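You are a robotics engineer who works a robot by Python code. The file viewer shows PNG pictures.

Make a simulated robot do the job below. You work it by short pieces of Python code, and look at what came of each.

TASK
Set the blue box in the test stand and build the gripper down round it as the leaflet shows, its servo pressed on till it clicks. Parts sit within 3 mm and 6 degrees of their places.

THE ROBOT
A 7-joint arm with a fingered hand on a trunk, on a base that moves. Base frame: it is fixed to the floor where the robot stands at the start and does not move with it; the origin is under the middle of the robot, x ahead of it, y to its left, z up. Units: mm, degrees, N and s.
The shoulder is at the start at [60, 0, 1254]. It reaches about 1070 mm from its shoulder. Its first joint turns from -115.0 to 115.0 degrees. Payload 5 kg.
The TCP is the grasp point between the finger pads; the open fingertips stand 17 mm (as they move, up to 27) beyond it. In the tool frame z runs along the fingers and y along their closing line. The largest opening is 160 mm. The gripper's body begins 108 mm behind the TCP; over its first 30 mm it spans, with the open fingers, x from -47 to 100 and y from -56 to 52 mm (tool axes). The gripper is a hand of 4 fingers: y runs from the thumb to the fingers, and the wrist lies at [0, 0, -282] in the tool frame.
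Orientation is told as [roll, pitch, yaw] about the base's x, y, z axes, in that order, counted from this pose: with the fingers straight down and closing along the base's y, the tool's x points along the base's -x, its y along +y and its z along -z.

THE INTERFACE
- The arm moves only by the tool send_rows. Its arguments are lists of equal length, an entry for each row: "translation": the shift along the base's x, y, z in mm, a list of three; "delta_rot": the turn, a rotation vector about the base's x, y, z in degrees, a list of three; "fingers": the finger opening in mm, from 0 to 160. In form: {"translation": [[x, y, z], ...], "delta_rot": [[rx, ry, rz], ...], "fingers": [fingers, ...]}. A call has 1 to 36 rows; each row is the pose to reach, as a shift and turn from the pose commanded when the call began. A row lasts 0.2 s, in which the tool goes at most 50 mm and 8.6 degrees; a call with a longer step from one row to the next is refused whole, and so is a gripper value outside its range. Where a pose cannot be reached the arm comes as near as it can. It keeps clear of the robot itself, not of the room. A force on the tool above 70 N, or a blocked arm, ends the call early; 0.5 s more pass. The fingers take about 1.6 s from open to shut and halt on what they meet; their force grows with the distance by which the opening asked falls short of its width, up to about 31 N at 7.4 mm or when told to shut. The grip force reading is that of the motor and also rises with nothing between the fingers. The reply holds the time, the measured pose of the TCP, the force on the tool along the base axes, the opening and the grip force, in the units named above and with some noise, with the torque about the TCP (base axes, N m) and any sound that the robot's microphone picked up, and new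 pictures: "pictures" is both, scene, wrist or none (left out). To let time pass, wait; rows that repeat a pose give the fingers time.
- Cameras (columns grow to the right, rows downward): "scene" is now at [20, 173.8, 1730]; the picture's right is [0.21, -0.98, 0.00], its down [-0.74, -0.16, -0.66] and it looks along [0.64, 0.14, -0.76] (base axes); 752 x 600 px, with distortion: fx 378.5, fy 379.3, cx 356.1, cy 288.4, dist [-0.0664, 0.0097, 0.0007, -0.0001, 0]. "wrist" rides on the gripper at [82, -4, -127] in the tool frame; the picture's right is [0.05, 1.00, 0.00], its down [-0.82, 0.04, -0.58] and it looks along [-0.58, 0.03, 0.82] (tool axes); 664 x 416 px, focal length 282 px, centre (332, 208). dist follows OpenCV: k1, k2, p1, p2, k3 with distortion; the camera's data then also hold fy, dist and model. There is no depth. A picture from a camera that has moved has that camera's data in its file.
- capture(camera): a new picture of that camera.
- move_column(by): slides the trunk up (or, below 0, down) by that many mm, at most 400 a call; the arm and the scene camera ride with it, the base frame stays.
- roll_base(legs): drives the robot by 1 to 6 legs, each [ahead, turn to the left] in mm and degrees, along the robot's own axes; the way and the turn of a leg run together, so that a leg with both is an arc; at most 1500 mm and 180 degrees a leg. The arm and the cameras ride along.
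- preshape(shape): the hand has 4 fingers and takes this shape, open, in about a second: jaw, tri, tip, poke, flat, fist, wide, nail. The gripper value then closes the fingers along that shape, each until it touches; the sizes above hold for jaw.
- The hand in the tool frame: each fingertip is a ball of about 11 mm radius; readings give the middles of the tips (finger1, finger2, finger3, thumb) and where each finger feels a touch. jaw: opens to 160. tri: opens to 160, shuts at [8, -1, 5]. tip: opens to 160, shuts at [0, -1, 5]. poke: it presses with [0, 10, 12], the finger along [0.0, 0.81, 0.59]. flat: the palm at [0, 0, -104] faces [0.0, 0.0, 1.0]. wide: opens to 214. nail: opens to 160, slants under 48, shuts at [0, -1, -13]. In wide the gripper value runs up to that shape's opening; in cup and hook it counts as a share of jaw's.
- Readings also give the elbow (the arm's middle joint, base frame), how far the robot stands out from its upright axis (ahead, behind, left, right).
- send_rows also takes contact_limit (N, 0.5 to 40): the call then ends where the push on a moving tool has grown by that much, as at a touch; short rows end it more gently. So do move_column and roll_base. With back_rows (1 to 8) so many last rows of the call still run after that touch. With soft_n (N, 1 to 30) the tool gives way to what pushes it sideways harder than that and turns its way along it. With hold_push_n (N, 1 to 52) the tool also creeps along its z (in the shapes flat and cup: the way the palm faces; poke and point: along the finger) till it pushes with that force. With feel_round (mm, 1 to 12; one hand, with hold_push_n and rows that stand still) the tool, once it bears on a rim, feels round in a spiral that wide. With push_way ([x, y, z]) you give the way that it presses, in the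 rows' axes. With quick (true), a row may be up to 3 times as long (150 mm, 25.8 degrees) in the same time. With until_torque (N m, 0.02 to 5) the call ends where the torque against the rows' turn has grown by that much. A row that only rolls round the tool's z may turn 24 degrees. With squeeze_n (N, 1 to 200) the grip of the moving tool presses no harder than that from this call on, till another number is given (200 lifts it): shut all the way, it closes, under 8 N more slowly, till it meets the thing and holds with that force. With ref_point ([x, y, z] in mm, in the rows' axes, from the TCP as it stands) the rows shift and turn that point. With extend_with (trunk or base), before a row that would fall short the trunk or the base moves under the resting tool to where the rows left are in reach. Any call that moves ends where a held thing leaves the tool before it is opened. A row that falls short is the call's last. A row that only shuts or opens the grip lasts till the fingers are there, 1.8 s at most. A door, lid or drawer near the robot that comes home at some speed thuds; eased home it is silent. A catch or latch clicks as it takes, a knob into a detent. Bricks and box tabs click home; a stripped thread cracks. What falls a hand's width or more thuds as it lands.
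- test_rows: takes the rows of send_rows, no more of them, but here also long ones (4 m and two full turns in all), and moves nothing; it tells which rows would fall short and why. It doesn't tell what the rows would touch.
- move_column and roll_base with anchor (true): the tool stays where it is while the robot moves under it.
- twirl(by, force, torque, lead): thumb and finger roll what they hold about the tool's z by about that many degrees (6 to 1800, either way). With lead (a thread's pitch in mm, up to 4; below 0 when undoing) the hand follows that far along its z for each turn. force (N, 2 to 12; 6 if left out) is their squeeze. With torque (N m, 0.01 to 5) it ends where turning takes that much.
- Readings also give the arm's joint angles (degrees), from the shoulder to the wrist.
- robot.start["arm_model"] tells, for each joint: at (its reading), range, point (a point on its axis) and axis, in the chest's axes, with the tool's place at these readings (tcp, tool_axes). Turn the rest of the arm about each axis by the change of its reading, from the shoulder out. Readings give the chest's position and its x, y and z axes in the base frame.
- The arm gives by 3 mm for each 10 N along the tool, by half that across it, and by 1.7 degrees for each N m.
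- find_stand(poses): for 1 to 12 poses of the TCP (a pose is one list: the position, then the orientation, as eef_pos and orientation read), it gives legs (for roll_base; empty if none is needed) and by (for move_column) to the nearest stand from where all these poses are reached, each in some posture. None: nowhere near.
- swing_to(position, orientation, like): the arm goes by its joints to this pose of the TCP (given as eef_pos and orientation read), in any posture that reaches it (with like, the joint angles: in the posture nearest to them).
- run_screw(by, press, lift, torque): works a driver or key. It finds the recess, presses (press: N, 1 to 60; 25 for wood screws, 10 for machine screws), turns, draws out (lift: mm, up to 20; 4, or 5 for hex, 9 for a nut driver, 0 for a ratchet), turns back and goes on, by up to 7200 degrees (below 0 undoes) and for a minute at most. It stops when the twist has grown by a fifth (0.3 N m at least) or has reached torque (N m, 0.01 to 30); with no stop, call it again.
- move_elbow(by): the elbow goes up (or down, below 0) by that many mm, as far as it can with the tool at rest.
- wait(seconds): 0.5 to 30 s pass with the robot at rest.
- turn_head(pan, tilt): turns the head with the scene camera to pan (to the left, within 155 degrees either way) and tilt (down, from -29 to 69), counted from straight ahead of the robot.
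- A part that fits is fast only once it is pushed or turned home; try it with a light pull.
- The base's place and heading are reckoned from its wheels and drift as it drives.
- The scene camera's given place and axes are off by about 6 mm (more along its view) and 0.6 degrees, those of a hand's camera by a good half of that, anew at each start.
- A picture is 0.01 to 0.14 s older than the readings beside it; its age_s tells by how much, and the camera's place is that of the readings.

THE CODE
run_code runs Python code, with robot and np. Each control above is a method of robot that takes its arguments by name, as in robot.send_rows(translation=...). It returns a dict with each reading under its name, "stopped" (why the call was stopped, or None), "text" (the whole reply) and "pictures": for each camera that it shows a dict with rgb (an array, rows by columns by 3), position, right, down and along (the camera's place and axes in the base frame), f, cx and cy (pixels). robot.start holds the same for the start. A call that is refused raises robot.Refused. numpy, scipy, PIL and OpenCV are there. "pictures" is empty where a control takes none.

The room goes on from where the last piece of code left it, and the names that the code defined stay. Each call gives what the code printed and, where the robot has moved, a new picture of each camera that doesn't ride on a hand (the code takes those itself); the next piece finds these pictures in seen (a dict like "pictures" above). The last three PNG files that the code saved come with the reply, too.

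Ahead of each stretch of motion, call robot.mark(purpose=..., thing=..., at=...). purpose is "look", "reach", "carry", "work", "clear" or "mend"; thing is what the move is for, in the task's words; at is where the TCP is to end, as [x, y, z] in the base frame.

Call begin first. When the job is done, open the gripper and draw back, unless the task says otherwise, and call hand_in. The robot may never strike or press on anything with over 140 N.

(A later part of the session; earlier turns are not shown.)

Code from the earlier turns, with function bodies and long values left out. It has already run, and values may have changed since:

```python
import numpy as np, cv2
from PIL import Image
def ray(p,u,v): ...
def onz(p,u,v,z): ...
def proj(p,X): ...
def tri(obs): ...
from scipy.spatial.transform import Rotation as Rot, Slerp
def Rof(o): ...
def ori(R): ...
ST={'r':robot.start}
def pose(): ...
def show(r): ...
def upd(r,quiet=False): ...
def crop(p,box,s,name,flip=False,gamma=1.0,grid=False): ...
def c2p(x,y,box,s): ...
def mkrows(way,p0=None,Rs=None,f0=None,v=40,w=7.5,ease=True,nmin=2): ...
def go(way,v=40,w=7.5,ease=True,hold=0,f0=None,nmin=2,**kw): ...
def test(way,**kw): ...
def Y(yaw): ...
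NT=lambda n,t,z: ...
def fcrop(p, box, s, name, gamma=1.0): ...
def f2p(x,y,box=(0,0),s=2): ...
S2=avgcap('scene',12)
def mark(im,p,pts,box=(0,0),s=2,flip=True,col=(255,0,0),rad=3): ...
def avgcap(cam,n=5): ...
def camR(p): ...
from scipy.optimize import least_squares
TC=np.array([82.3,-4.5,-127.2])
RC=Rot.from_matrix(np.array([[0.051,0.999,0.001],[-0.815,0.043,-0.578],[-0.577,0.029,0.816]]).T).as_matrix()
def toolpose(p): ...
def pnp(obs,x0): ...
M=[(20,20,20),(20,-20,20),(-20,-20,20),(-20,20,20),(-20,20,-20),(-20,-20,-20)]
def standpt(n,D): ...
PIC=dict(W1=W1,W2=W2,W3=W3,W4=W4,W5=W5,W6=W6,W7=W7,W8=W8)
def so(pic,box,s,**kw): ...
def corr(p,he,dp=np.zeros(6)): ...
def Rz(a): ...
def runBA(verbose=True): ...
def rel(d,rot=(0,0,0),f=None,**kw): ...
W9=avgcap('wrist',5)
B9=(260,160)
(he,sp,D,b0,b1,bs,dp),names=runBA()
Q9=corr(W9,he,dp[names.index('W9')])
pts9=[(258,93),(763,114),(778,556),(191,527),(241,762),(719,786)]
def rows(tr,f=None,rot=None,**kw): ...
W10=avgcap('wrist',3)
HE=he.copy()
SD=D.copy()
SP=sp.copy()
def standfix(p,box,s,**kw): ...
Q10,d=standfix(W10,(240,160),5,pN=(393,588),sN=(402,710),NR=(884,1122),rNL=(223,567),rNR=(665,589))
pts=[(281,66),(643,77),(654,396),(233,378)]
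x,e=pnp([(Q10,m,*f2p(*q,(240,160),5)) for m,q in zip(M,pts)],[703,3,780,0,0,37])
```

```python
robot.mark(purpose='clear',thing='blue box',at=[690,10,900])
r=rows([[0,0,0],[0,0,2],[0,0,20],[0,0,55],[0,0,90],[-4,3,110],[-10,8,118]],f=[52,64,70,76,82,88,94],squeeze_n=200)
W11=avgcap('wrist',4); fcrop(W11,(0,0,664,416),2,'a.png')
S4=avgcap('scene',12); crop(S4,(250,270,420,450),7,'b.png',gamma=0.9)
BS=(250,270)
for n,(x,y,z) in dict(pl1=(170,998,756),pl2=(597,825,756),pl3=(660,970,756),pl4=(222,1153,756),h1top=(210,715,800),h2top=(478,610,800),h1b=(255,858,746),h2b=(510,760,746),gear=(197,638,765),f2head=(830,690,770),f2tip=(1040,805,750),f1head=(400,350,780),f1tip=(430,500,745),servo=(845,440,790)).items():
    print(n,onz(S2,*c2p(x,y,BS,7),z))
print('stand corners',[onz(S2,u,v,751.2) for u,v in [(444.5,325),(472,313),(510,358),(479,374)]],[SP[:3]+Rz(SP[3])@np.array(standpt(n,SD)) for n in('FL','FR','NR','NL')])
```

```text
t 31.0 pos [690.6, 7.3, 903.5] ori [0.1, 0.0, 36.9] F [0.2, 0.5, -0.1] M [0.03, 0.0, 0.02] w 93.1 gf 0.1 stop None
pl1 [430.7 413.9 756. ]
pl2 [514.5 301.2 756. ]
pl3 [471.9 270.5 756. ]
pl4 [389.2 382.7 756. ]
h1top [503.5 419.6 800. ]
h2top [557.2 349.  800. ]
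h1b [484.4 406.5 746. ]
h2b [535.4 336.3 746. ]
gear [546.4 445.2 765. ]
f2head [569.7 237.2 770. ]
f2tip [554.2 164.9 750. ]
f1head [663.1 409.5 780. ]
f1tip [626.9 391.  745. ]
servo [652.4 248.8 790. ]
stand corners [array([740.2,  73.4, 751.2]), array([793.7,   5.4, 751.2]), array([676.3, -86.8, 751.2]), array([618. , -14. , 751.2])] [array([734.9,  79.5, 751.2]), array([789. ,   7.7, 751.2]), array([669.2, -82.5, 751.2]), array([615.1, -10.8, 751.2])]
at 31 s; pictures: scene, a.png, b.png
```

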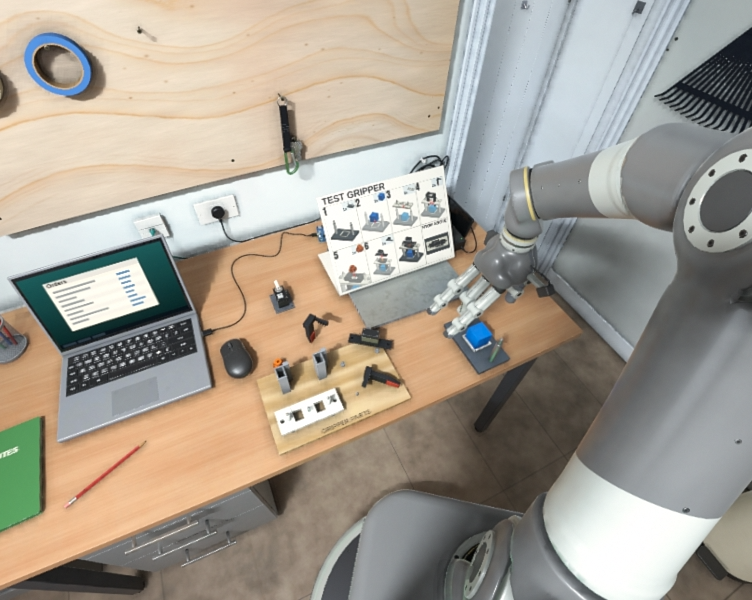

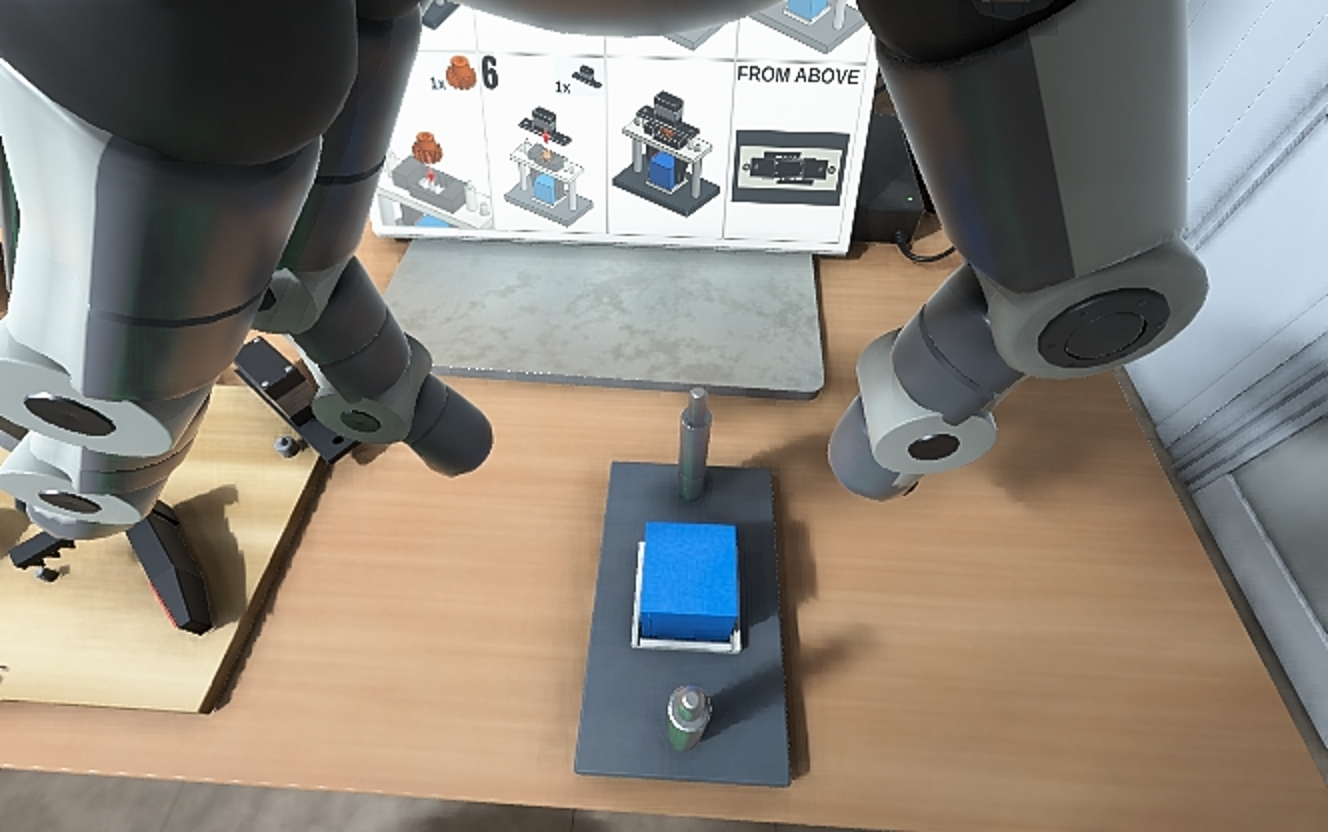

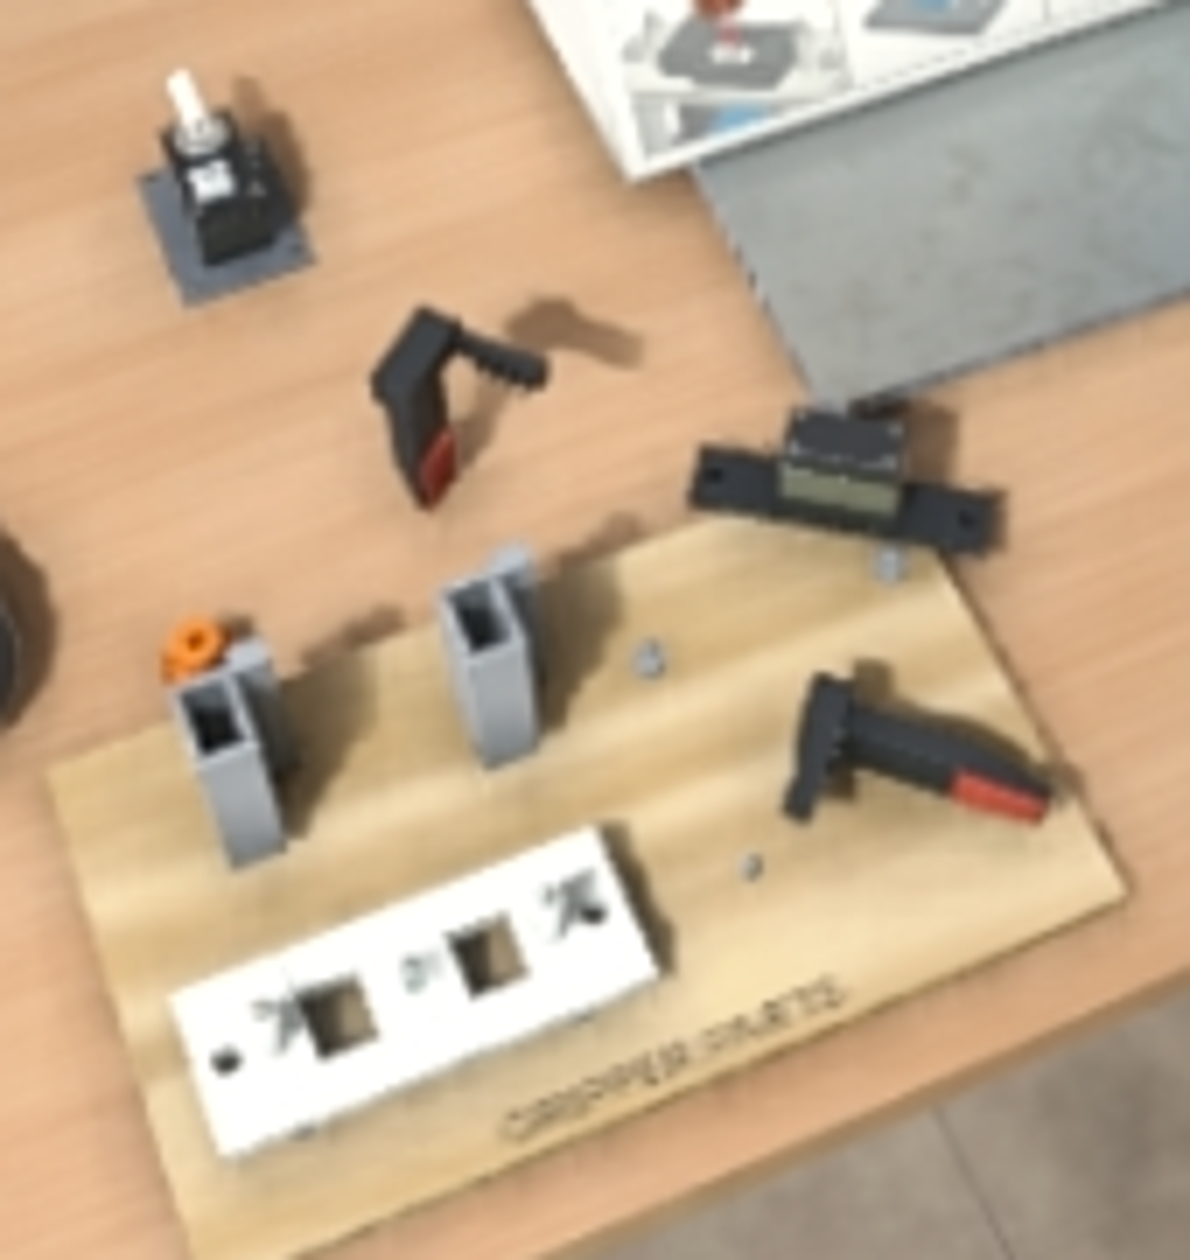

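```python
for way in ([([560,160,900],Y(65),120),([470,290,880],Y(110),120),([447,346,770],Y(126.7),80)],
            [([560,160,900],Y(5),120),([470,290,880],Y(-35),120),([447,346,770],Y(-53.3),80)]):
    test(way)
print(ST['r']['joint angles'])
AM=robot.start['arm_model']
```

```text
every row is in reach
fingertips at the last pose, as now bent (base frame): [[364.0, 249.0, 783.0], [400.0, 312.0, 764.0], [328.0, 296.0, 785.0], [493.0, 381.0, 766.0]]
every row is in reach
fingertips at the last pose, as now bent (base frame): [[526.0, 444.0, 783.0], [491.0, 380.0, 764.0], [563.0, 396.0, 785.0], [398.0, 311.0, 766.0]]
[18.6, 21.8, 23.1, 109.1, -26.7, 59.9, -133.2]
at 31 s; pictures: scene
```

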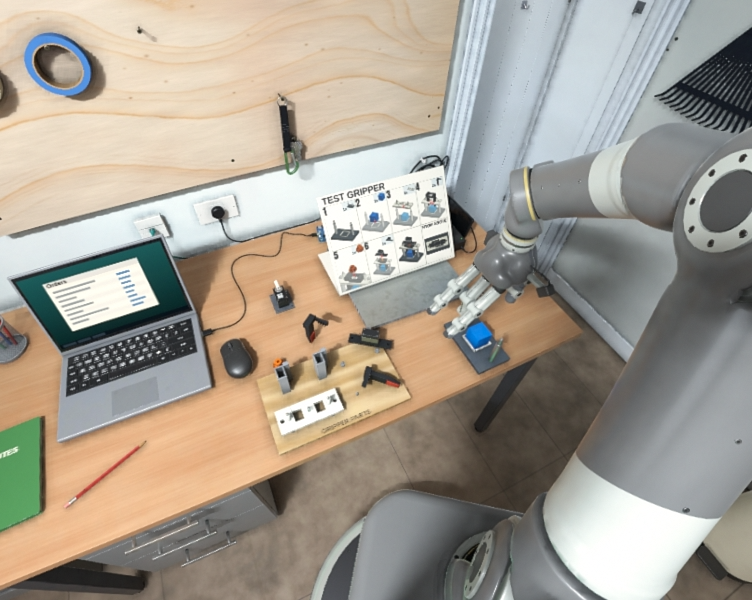

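```python
robot.mark(purpose='reach',thing='white plate',at=[447,346,765])
upd(robot.preshape(shape='jaw')); ST['f']=160
r=go([([585,170,880],Y(70),160)])
WA=avgcap('wrist',5); fcrop(WA,(0,0,664,416),2,'a.png',gamma=0.8)
r=go([([515,275,870],Y(98),160)])
WB=avgcap('wrist',5); fcrop(WB,(0,0,664,416),2,'b.png',gamma=0.8)
r=go([([455,335,850],Y(126.7),130)])
WC=avgcap('wrist',5); fcrop(WC,(0,0,664,416),2,'c.png',gamma=0.8)
print(r['joint angles'])
```

```text
t 31.9 pos [690.3, 7.5, 903.7] ori [0.1, 0.0, 36.9] F [-0.2, -1.0, 0.2] M [0.0, -0.04, 0.0] w 159.9 gf 0.0 stop None
t 33.8 pos [585.0, 168.4, 881.0] ori [-0.2, -0.1, 70.0] F [-1.1, -0.3, -1.0] M [0.01, 0.03, 0.04] w 160.0 gf 0.1 stop None
t 35.5 pos [512.4, 277.7, 870.0] ori [0.3, -0.4, 97.7] F [-0.7, -0.6, 0.6] M [0.02, 0.04, -0.01] w 160.0 gf 0.0 stop None
t 37.2 pos [456.7, 335.2, 848.6] ori [-0.2, 0.4, 127.0] F [0.2, -0.8, -0.1] M [-0.03, 0.01, 0.04] w 133.0 gf 0.1 stop None
[-9.4, 23.9, 48.3, 124.5, -40.3, 49.3, -153.9]
at 37 s; pictures: scene, a.png, b.png, c.png
```

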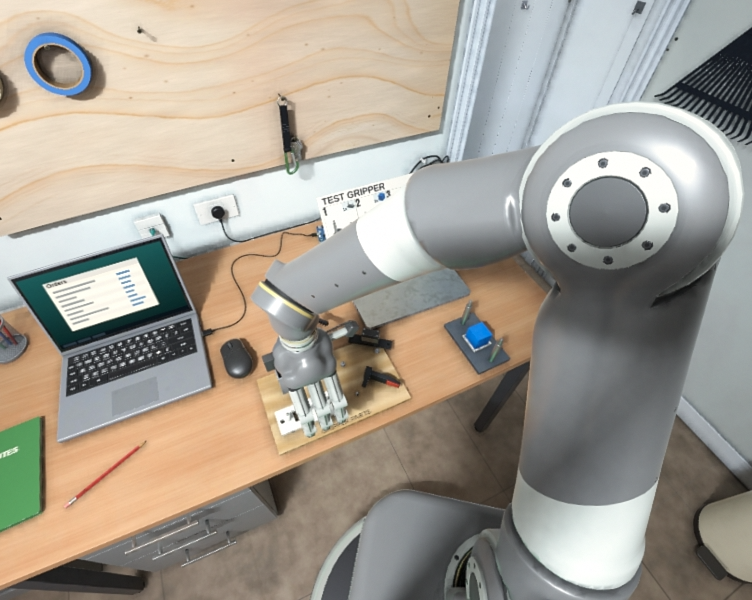

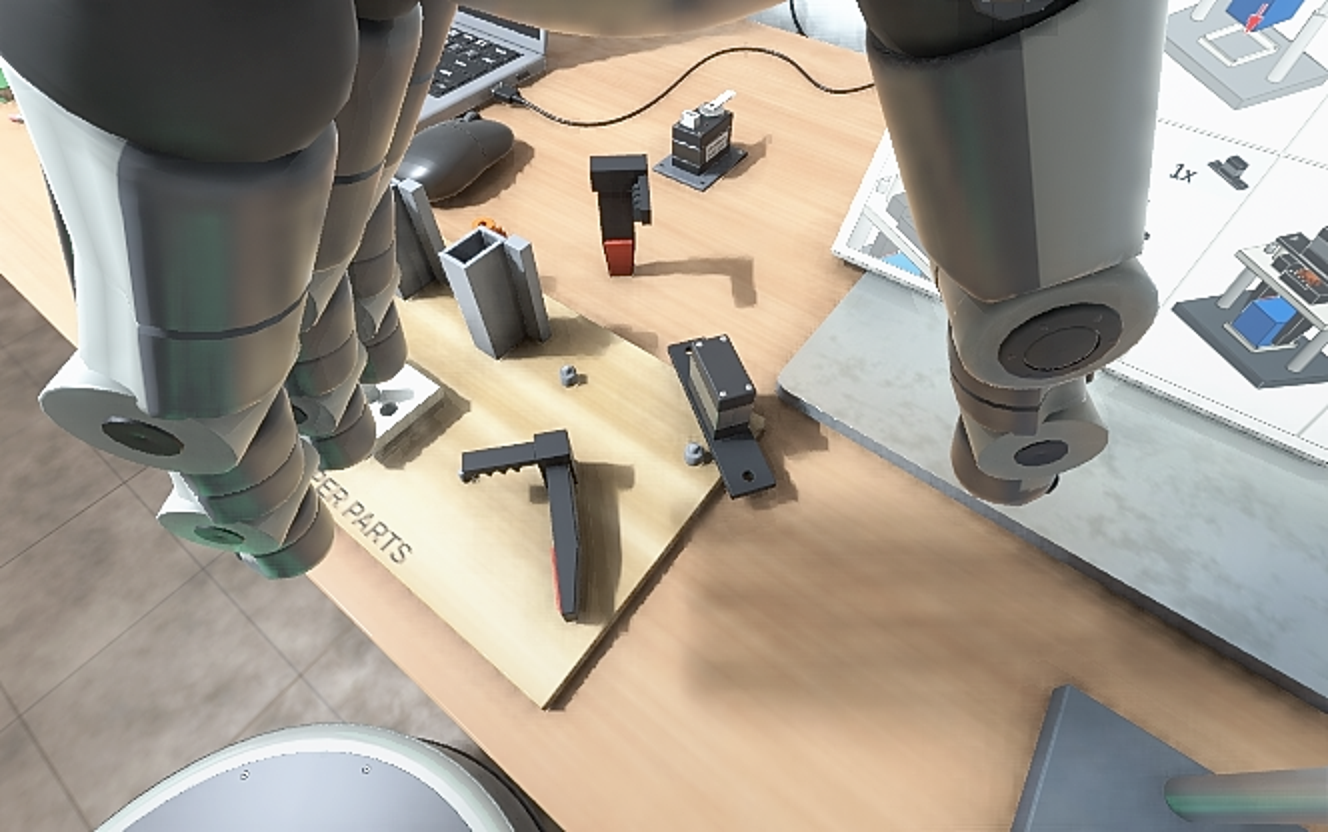

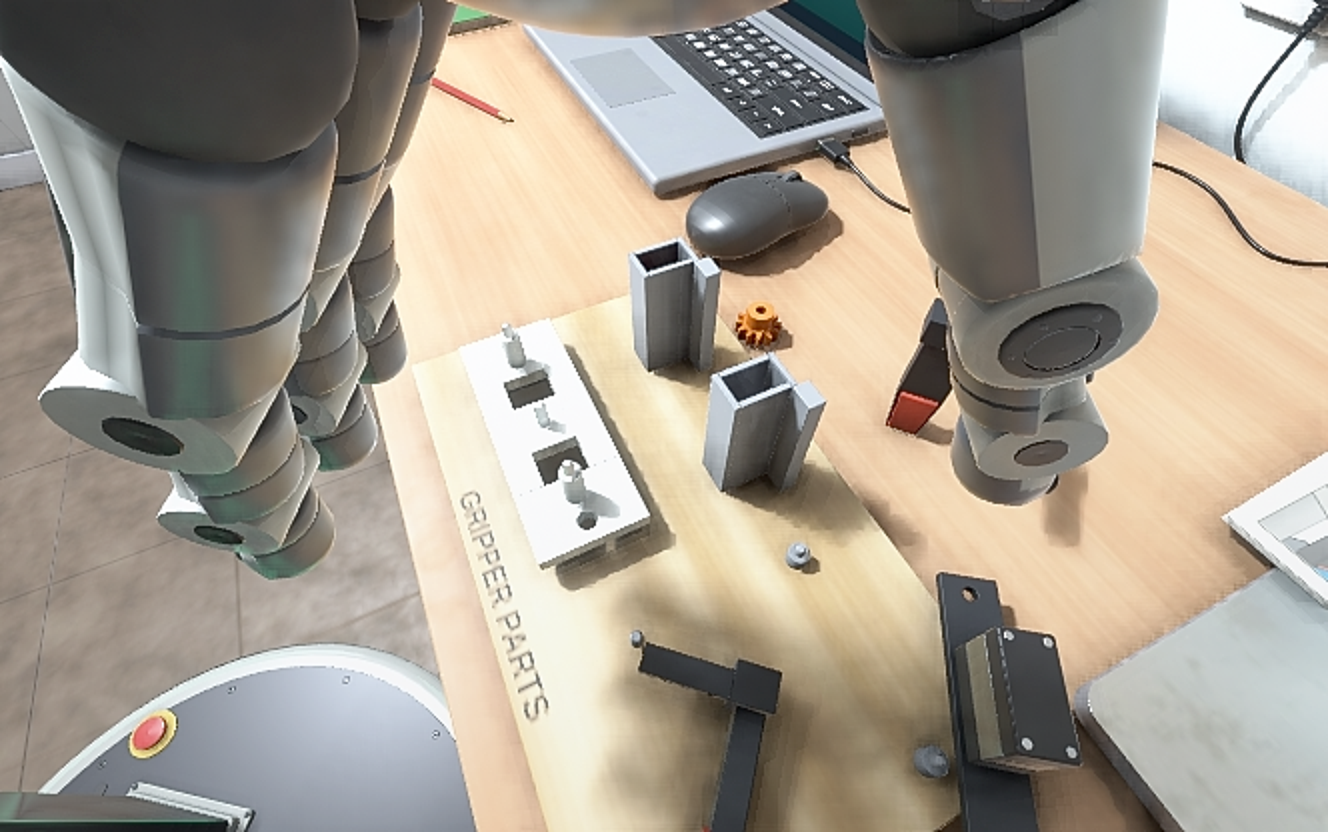

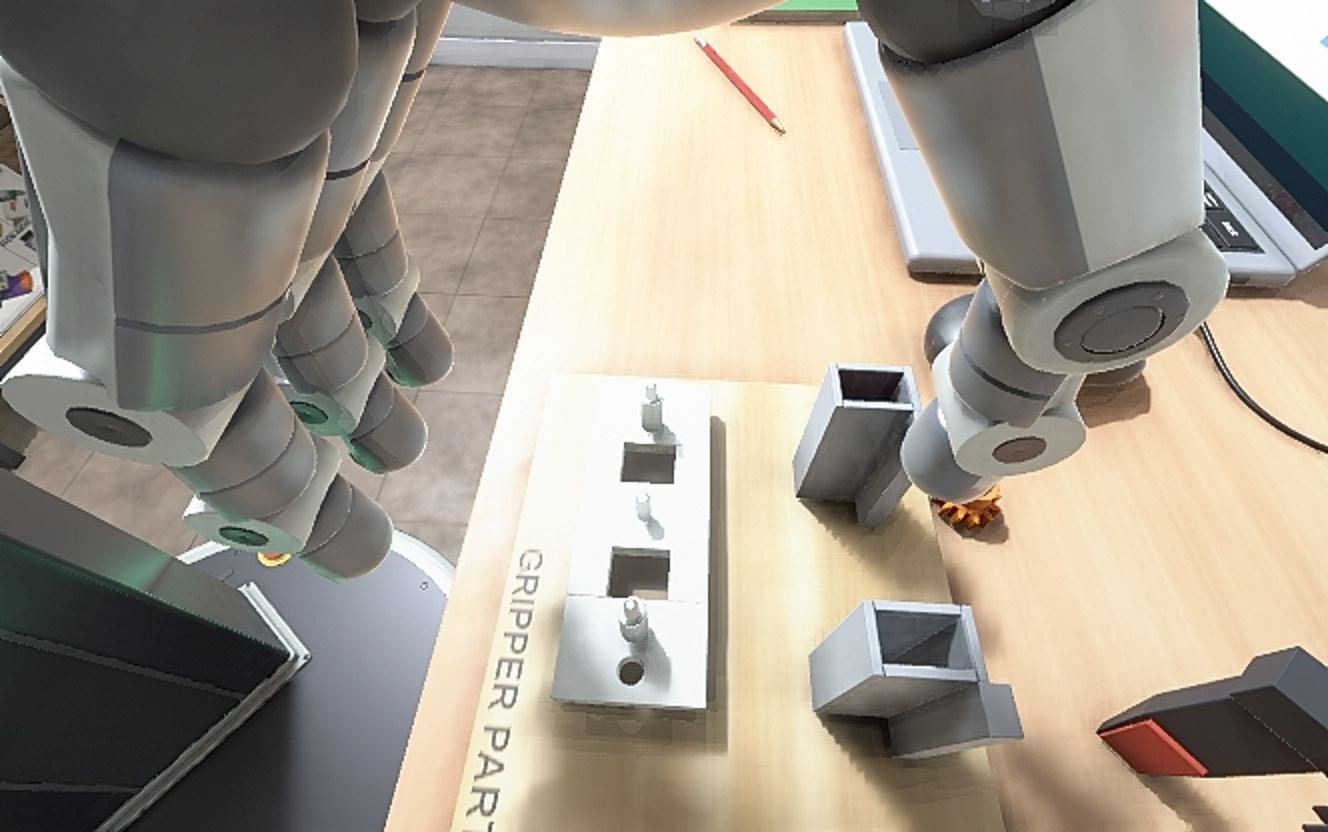

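```python
def multi(items,name,cols=None):
    ims=[i for i in items]; Wt=sum(i.width for i in ims); H=max(i.height for i in ims)
    im=Image.new('RGB',(Wt,H)); x=0
    for i in ims: im.paste(i,(x,0)); x+=i.width
    im.save(name)
multi([fcrop(WC,(265,175,375,370),6,None,gamma=2.5),fcrop(WB,(220,150,340,300),7,None,gamma=2.5)],'a.png')
multi([fcrop(WC,(385,170,525,390),5,None),fcrop(WB,(305,110,425,260),7,None)],'b.png')
multi([fcrop(WA,(280,65,340,145),10,None,gamma=.55),fcrop(WA,(220,205,310,320),9,None,gamma=.55)],'c.png')
```

```text
at 37 s; pictures: a.png, b.png, c.png
```

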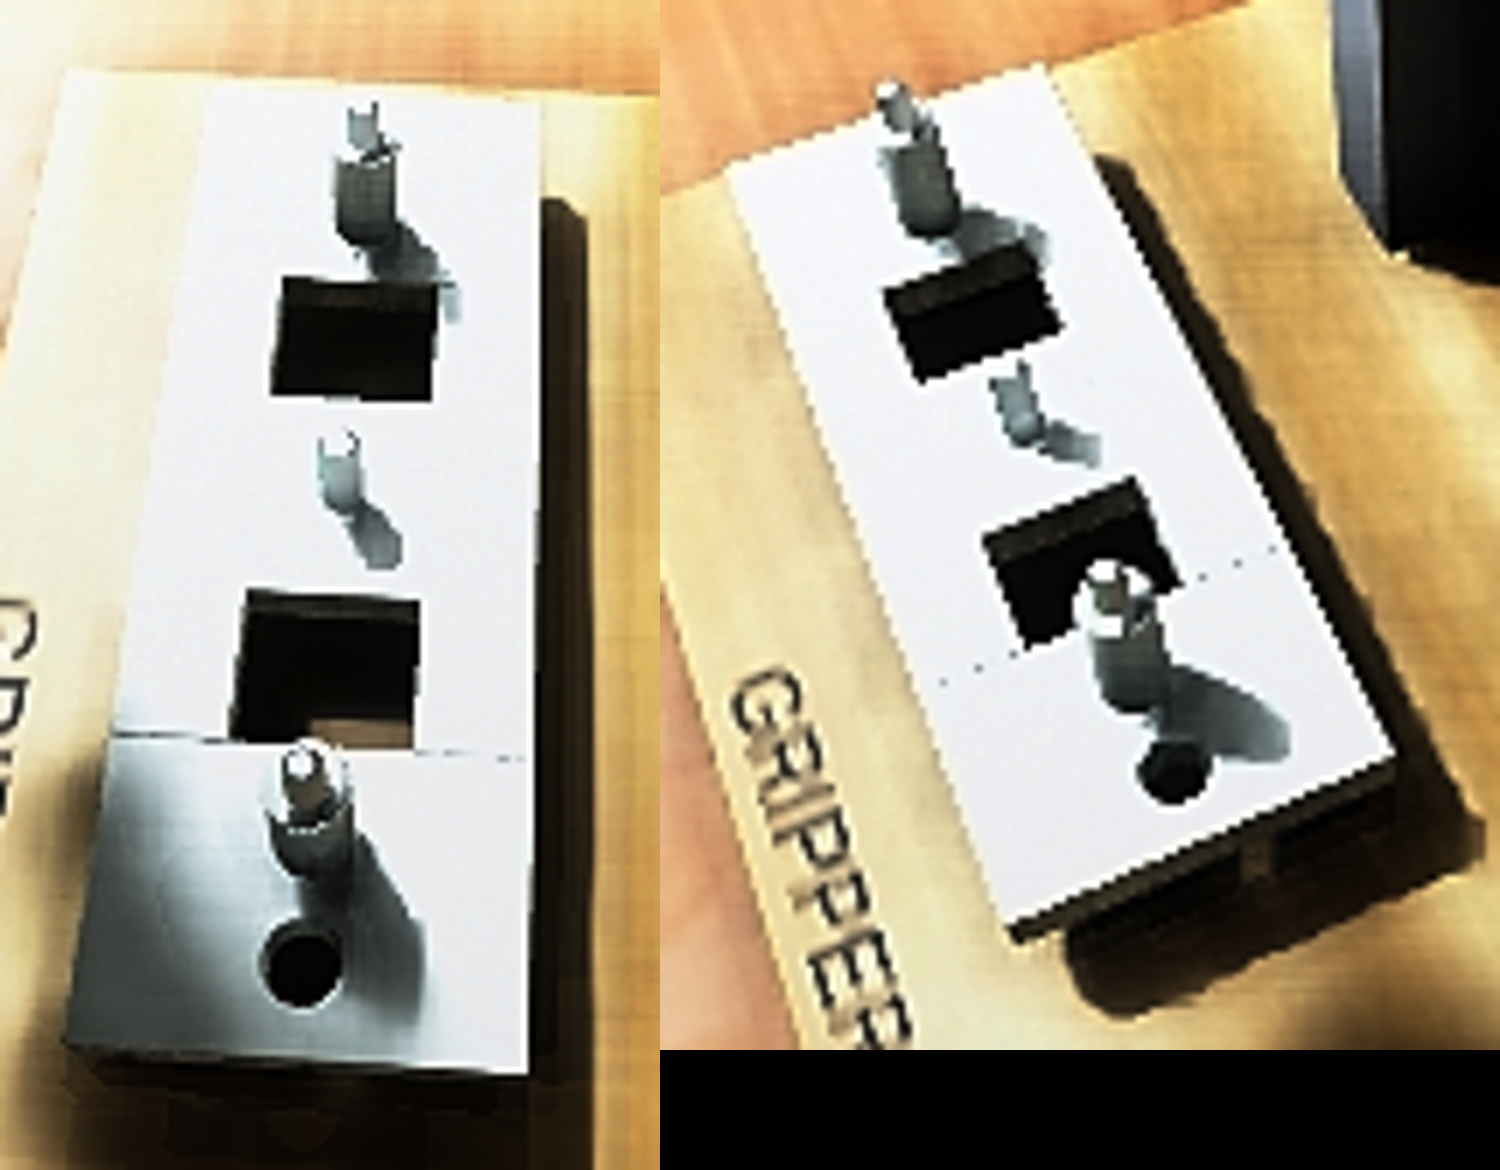

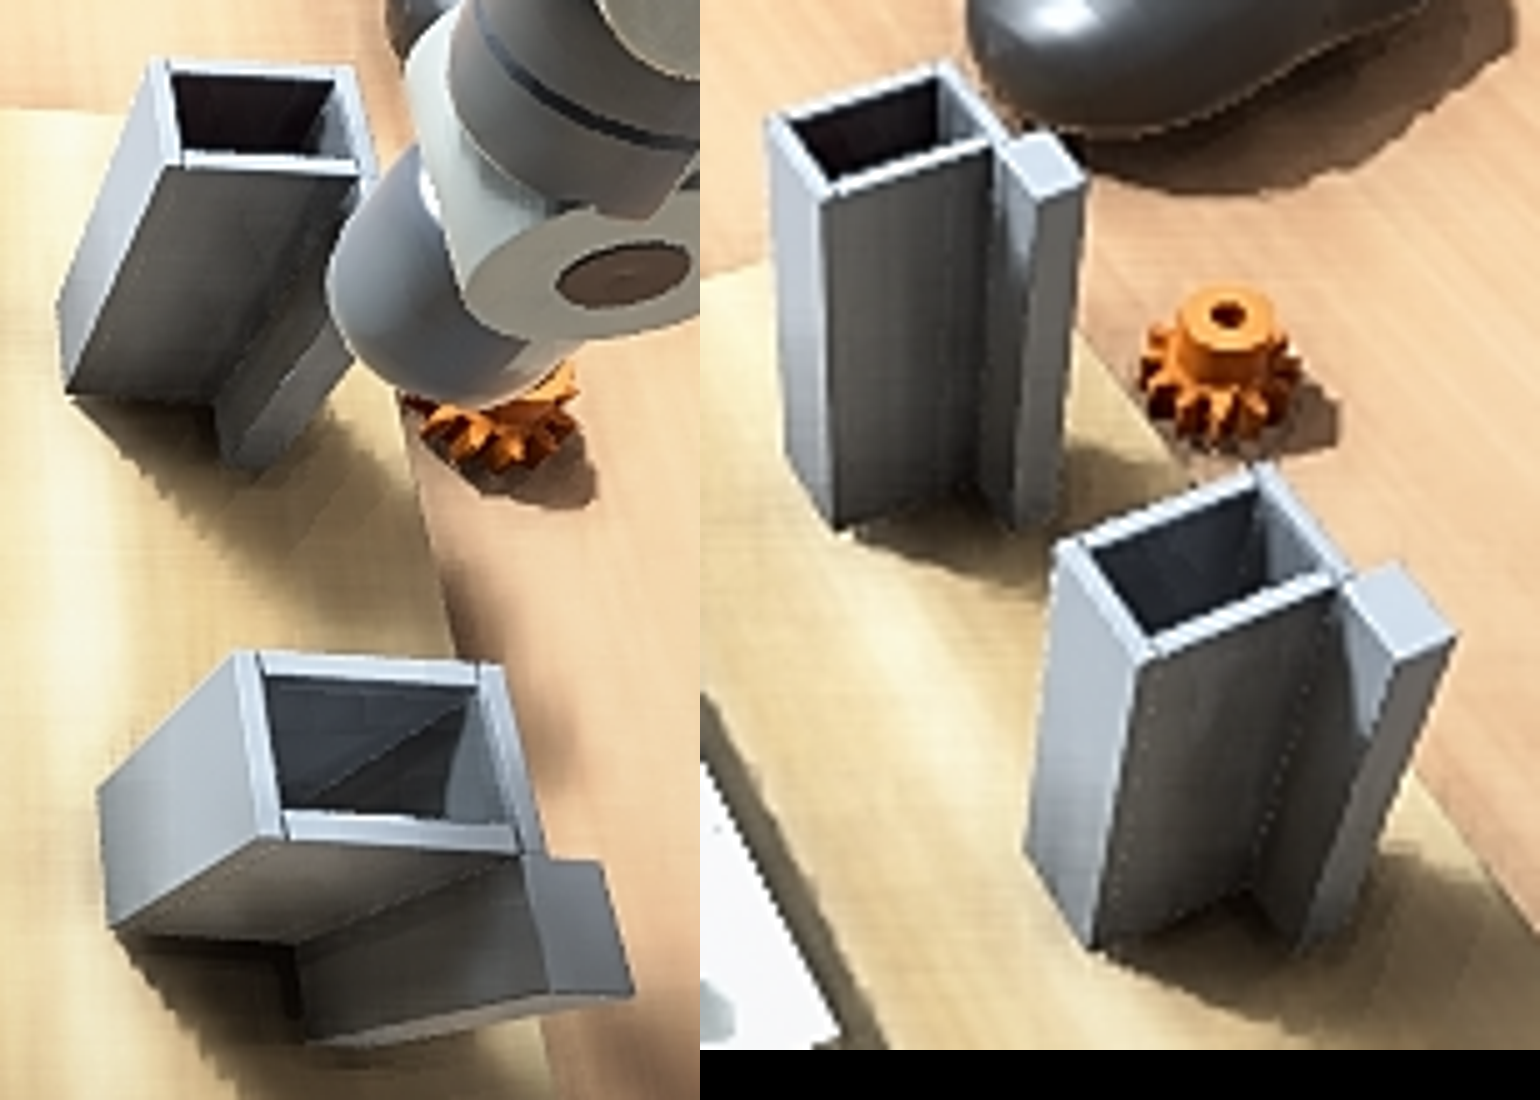

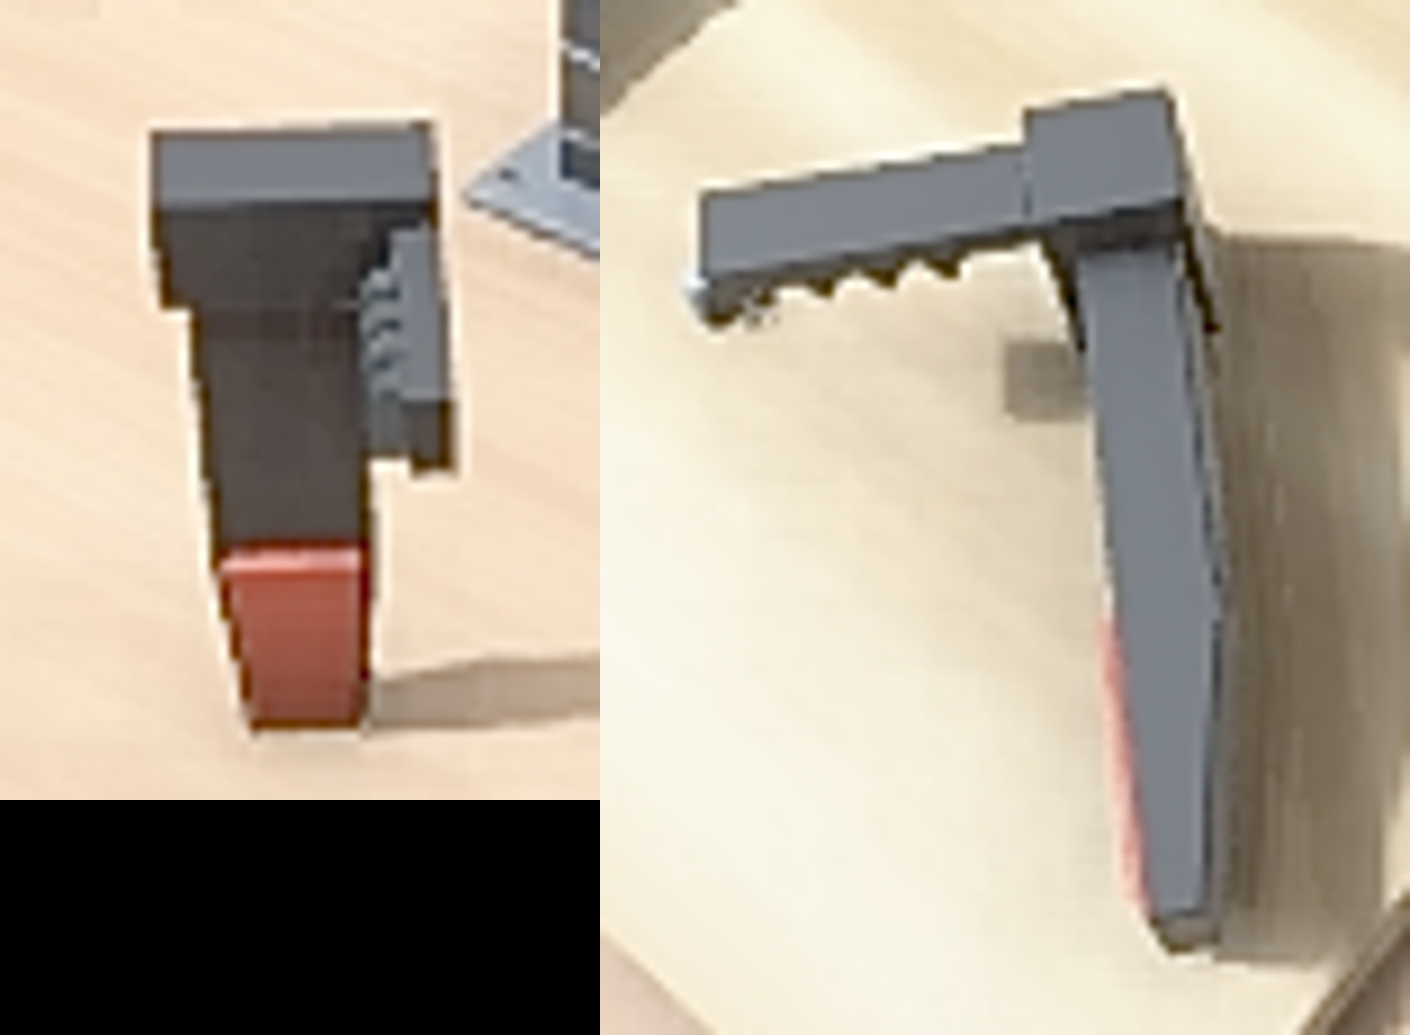

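```python
QA,QB,QC=[corr(w,HE) for w in (WA,WB,WC)]
pc=lambda x,y:(QC,*f2p(x,y,(265,175),6)); pb=lambda x,y:(QB,*f2p(x-660,y,(220,150),7))
PL={}
for n,a,b in [('cNL',(62,1046),(1010,928)),('cNR',(529,1074),(1396,750)),('cFR',(540,105),(1043,65)),('cFL',(205,93),(724,168)),
  ('wF_FL',(282,276),(882,290)),('wF_FR',(439,283),(1025,240)),('wF_NL',(270,395),(920,385)),('wF_NR',(434,402),(1065,330)),
  ('wN_FL',(245,588),(981,539)),('wN_FR',(421,599),(1136,476)),('wN_NL',(227,740),(1026,652)),('wN_NR',(416,750),(1184,585)),
  ('holeN',(302,965),(1174,772)),('pinN',(303,760),(1103,573)),('pinF',(363,107),(888,91)),('pinC',(338,440),(1005,368))]:
    PL[n],e=tri([pc(*a),pb(*b)]); 
c0=np.mean([PL[k] for k in PL if k.startswith('w')],0); ax=np.mean([PL[k] for k in PL if k.startswith('wF')],0)-np.mean([PL[k] for k in PL if k.startswith('wN')],0)
yw=np.degrees(np.arctan2(ax[1],ax[0])); print(c0,yw,ax)
for k in PL: print(k,Rz(-yw)@(PL[k]-c0))
hc=lambda x,y:(QC,*f2p(x,y,(385,170),5)); hb=lambda x,y:(QB,*f2p(x-700,y,(305,110),7))
HL={}
for n,a,b in [('h1FL',(150,60),(765,115)),('h1NL',(162,166),(823,203)),('h1FR',(352,66),(947,62)),('h1bot',(66,393),(836,530)),('h2FL',(234,652),(1055,548)),('h2NL',(255,837),(1140,660)),('h2FR',(499,665),(1265,462)),('h2bot',(109,931),(1094,951)),('h2post',(635,995),(1457,634))]:
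    HL[n],e=tri([hc(*a),hb(*b)]); print(n,HL[n],e,Rz(-yw)@(HL[n]-c0))
```

```text
[441.5 341.7 762.2] 126.25233880774728 [-28.9  39.5  -0.4]
cNL [-70.1  25.8   0.8]
cNR [-70.  -26.6   3.3]
cFR [ 67.  -25.8   1.8]
cFL [65.2 26.9  3.4]
wF_FL [34.  11.6  0.1]
wF_FR [ 34.8 -11.5  -0.8]
wF_NL [14.3 11.4 -0. ]
wF_NR [ 14.7 -11.5  -0. ]
wN_FL [-14.1  11.6  -1. ]
wN_FR [-15.  -11.5   1.1]
wN_NL [-34.5  11.6   0.2]
wN_NR [-34.3 -11.7   0.5]
holeN [-60.1  -0.2   1.7]
pinN [-44.2  -0.1  27.5]
pinF [46.5  0.3 26.2]
pinC [ 0.7  0.1 14.4]
h1FL [473.5 407.3 821.4] [1.4, 1.4] [ 33.9 -64.6  59.2]
h1NL [483.9 394.7 818.3] [1.1, 1.1] [ 17.7 -65.5  56.1]
h1FR [495.7 425.9 819.7] [1.5, 1.5] [ 35.8 -93.5  57.5]
h1bot [484.  394.7 749.8] [1.3, 1.3] [ 17.6 -65.6 -12.4]
h2FL [522.9 342.  818. ] [1.5, 1.5] [-47.9 -65.9  55.8]
h2NL [534.  326.3 819.6] [1.0, 1.0] [-67.2 -65.4  57.4]
h2FR [545.6 358.1 820.1] [1.3, 1.3] [-48.4 -93.6  57.9]
h2bot [534.5 326.7 749.3] [1.0, 1.0] [-67.1 -66.1 -12.9]
h2post [568.7 337.1 819. ] [1.1, 1.1] [-79.  -99.8  56.9]
at 37 s; pictures: none, as the robot has not moved
```

```python
def toolray(x,y,box=(0,0),s=2):
    u,v=f2p(x,y,box,s); d=RC@np.array([(u-332)/282,(v-208)/282,1]); return TC,d
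def onx(x,y,xx,box=(0,0),s=2):
    o,d=toolray(x,y,box,s); return o+d*(xx-o[0])/d[0]
for n,L in dict(w36=[(1020,355),(1112,315),(836,446),(895,435)],w58=[(1078,335),(1178,290),(898,446),(957,435)],w75=[(1110,325),(1215,280),(935,447),(1000,430)],w130=[(1120,325),(1228,275),(1018,449),(1086,435)],w160=[(1062,348),(1158,300),(1041,452),(1108,435)]).items():
    print(n,[onx(*q,14) for q in L])
print('f2 w36',[onx(*q,11) for q in [(330,318),(461,434),(416,430)]])
```

```text
w36 [array([ 14. , -63.2, -53.3]), array([ 14. , -72.4, -63.4]), array([ 14. , -39.4, -21.6]), array([ 14. , -50.5, -26.9])]
w58 [array([ 14. , -69.9, -58.6]), array([ 14. , -78.6, -68.9]), array([ 14. , -52.6, -22.7]), array([ 14. , -63.1, -27.9])]
w75 [array([ 14. , -73.5, -61.2]), array([ 14. , -82.4, -71. ]), array([ 14. , -60.4, -22.9]), array([ 14. , -70.8, -30.4])]
w130 [array([ 14. , -75.1, -61.3]), array([ 14. , -83.5, -72. ]), array([ 14. , -77.9, -23.6]), array([ 14. , -88.5, -29.9])]
w160 [array([ 14. , -69.2, -55.4]), array([ 14. , -77.2, -66.8]), array([ 14. , -83.2, -22.8]), array([ 14. , -92.7, -30.3])]
f2 w36 [array([ 11. ,  60.4, -52.7]), array([ 11. ,  47.2, -15. ]), array([ 11. ,  57.7, -15.9])]
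at 37 s; pictures: none, as the robot has not moved
```

```python
PM=dict(cNL=(-70,26,0),cNR=(-70,-26,0),cFR=(70,-26,0),cFL=(70,26,0),wF_FL=(34.5,11.5,0),wF_FR=(34.5,-11.5,0),wF_NL=(14.5,11.5,0),wF_NR=(14.5,-11.5,0),
 wN_FL=(-14.5,11.5,0),wN_FR=(-14.5,-11.5,0),wN_NL=(-34.5,11.5,0),wN_NR=(-34.5,-11.5,0),holeN=(-59,0,0),holeF=(59,0,0))
def pnp4(obs,x0,zprior=None):
    def res(x):
        R=Rz(x[3]); o=np.concatenate([proj(p,x[:3]+R@np.array(m,float))[0]-[u,v] for p,m,u,v in obs])
        return o if zprior is None else np.r_[o,(x[2]-zprior[0])/zprior[1]*0.3]
    s_=least_squares(res,x0); return s_.x,np.sqrt(np.mean(s_.fun**2))
oc=dict(cNL=(62,1046),cNR=(529,1074),wF_FL=(282,276),wF_FR=(439,283),wF_NL=(270,395),wF_NR=(434,402),wN_FL=(245,588),wN_FR=(421,599),wN_NL=(227,740),wN_NR=(416,750),holeN=(302,965))
x,e=pnp4([(QC,PM[k],*f2p(*q,(265,175),6)) for k,q in oc.items()],[441,341,762,126]); print(x,e)
PLATE0=x.copy()
Pt,Rt=toolpose(WC); print(Pt,ori(Rt))
tgt=x[:3]+Rz(x[3])@np.array([-12,-1.5,0]); tgt[2]=775
d=tgt-Pt; print(d)
P,R=pose()
r=go([(P+[d[0],d[1],-15],Y(x[3]),95),(P+d,Y(x[3]),72)],v=20,hold=1)
print(r['fingertips'])
WD=avgcap('wrist',5); fcrop(WD,(0,0,664,416),2,'a.png',gamma=1.2)
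```

```text
[443.  342.1 761.8 126.5] 0.43192691870348565
[456.6 334.2 847. ] [ -0.    0.3 127. ]
[ -5.3  -0.9 -72. ]
t 39.1 pos [450.6, 334.4, 775.9] ori [0.2, -0.1, 126.4] F [0.4, -0.5, 0.6] M [0.0, -0.01, 0.03] w 69.2 gf 0.1 stop None
[[30.3, 45.3, 6.1], [-0.3, 44.6, 5.9], [-29.9, 45.5, 6.0], [-1.0, -46.6, 4.0]]
at 39 s; pictures: scene, a.png
```

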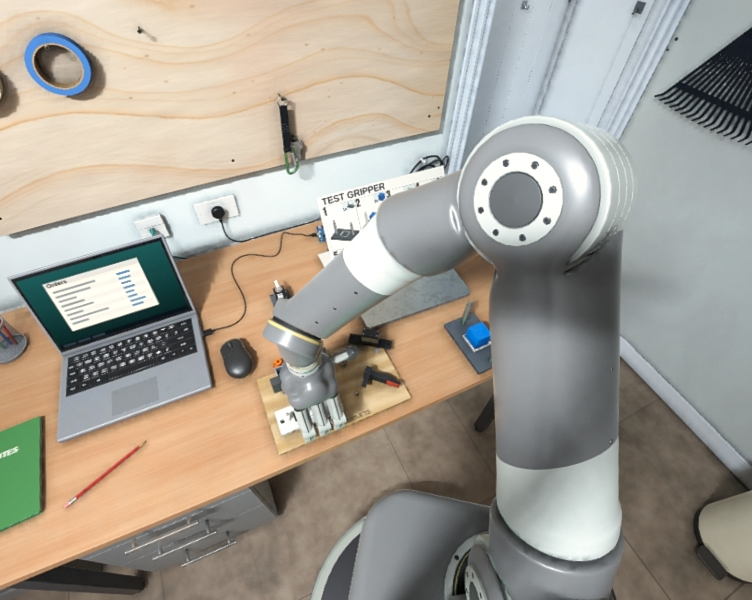

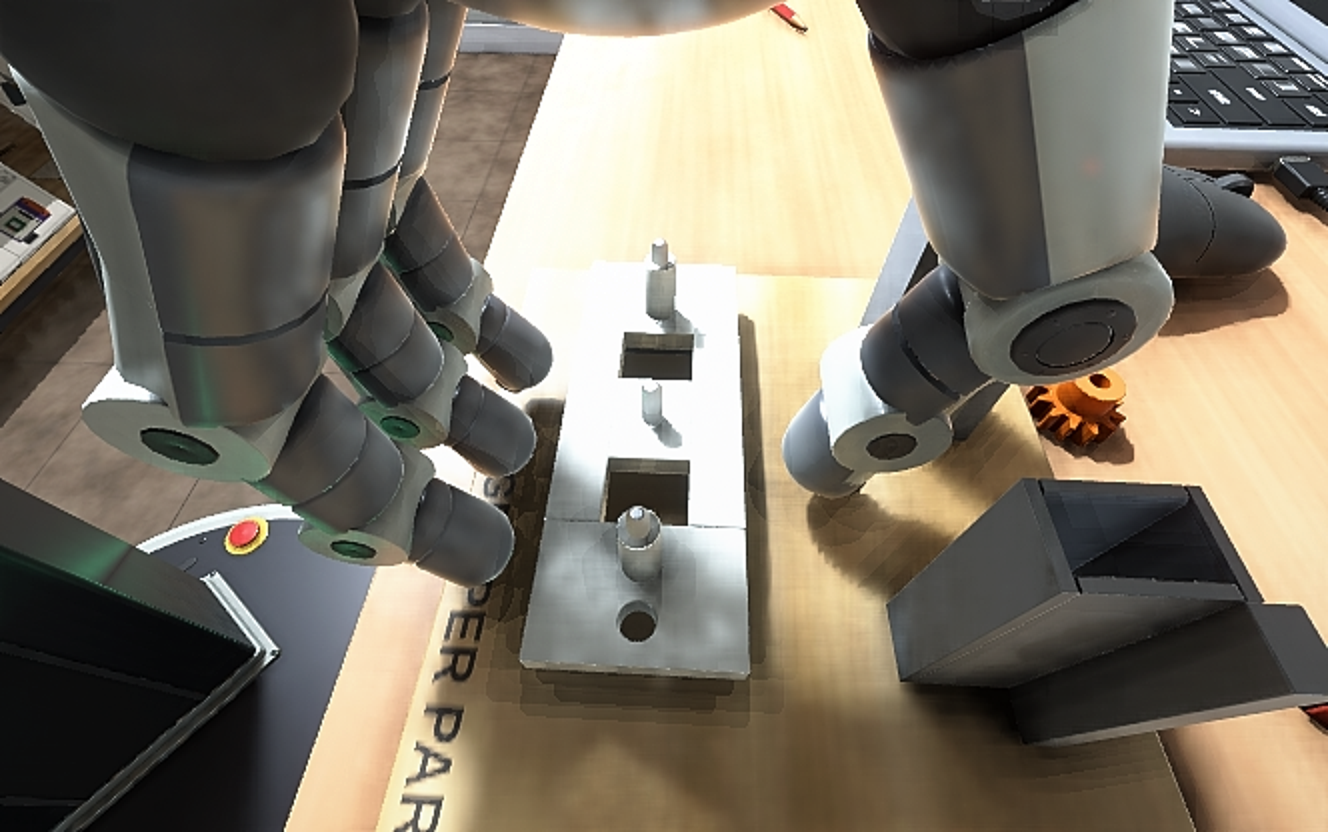

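```python
QD=corr(WD,HE)
od=dict(cNL=(520,662),cNR=(750,674),wF_FL=(623,333),wF_FR=(693,335),wF_NL=(618,378),wF_NR=(692,380),wN_FL=(607,457),wN_FR=(690,461),wN_NL=(601,521),wN_NR=(688,525),holeN=(637,622))
x,e=pnp4([(QD,PM[k],*f2p(*q)) for k,q in od.items()],[441,341,762,126]); print(x,e)
Pt,Rt=toolpose(WD); loc=Rt.T@(x[:3]-Pt); print(Pt,loc)
dl=Rt@np.array([0,loc[1]+1.5,0]); print(dl)
r=rows([dl+[0,0,-z] for z in (3,6,8.5,10.5,12,13.5,15,16.5)],contact_limit=2.5)
print(r.get('touch'))
```

```text
[442.1 341.7 763.4 126.6] 0.541704098837158
[450.9 332.8 774.8] [-12.3   1.7  11.4]
[-2.6 -1.9  0. ]
t 40.6 pos [448.5, 331.6, 767.1] ori [0.2, 0.0, 126.4] F [-0.1, 0.2, 0.7] M [-0.04, 0.01, 0.03] w 71.8 gf 0.0 stop stopped in row 5: the force on the tool changed by as much as was asked; the commanded pose now lies on the row's line, as far along as the tool got
[[31.3, 46.7, 18.9], None, None, None]
at 41 s; pictures: scene
```

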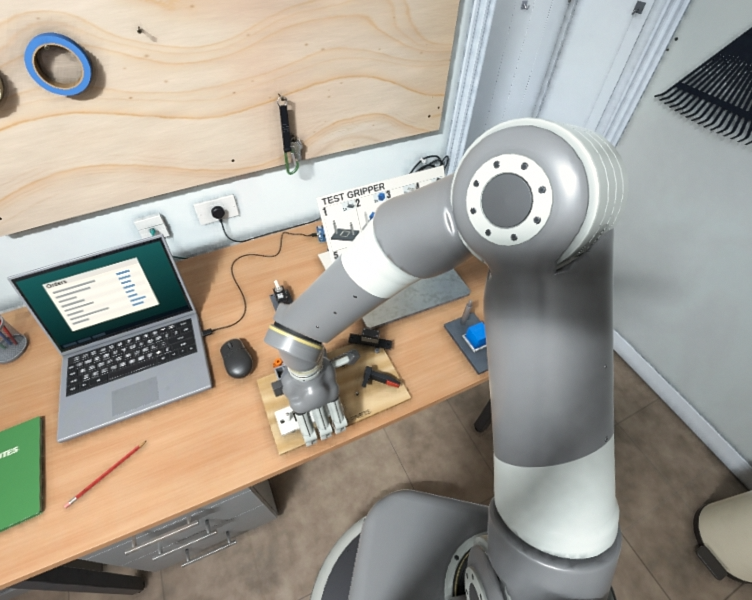

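```python
P,R=pose()
rv=R[:,0]*1.0
# sign: thumb (tool -y) must go down
if (Rot.from_rotvec(rv,degrees=True).apply(-R[:,1]))[2]>(-R[:,1])[2]: rv=-rv
r=rows([[0,0,-0.3]]*2,rot=[rv]*2,f=[60,60],squeeze_n=7.5)
r=rows([[0,0,0]],f=[0],squeeze_n=7.5); print(r['fingertips'],r.get('touch'))
WE=avgcap('wrist',3); fcrop(WE,(0,0,664,416),2,'a.png',gamma=1.2)
```

```text
t 41.5 pos [448.1, 332.0, 767.4] ori [0.9, -0.3, 126.5] F [0.4, 0.0, 1.5] M [0.02, -0.07, 0.01] w 57.8 gf 0.1 stop None
t 42.2 pos [447.1, 331.2, 768.2] ori [0.8, -0.3, 126.6] F [-0.6, -0.9, 1.7] M [0.07, -0.08, 0.03] w 48.1 gf 5.4 stop None
[[30.1, 33.3, 8.0], [-0.8, 33.8, 7.2], [-30.1, 34.7, 7.3], [0.7, -38.9, 4.1]] [[29.3, 25.1, 5.9], [-0.6, 23.8, 6.1], [-30.5, 24.1, 5.7], [2.1, -33.9, 9.5]]
at 42 s; pictures: scene, a.png
```

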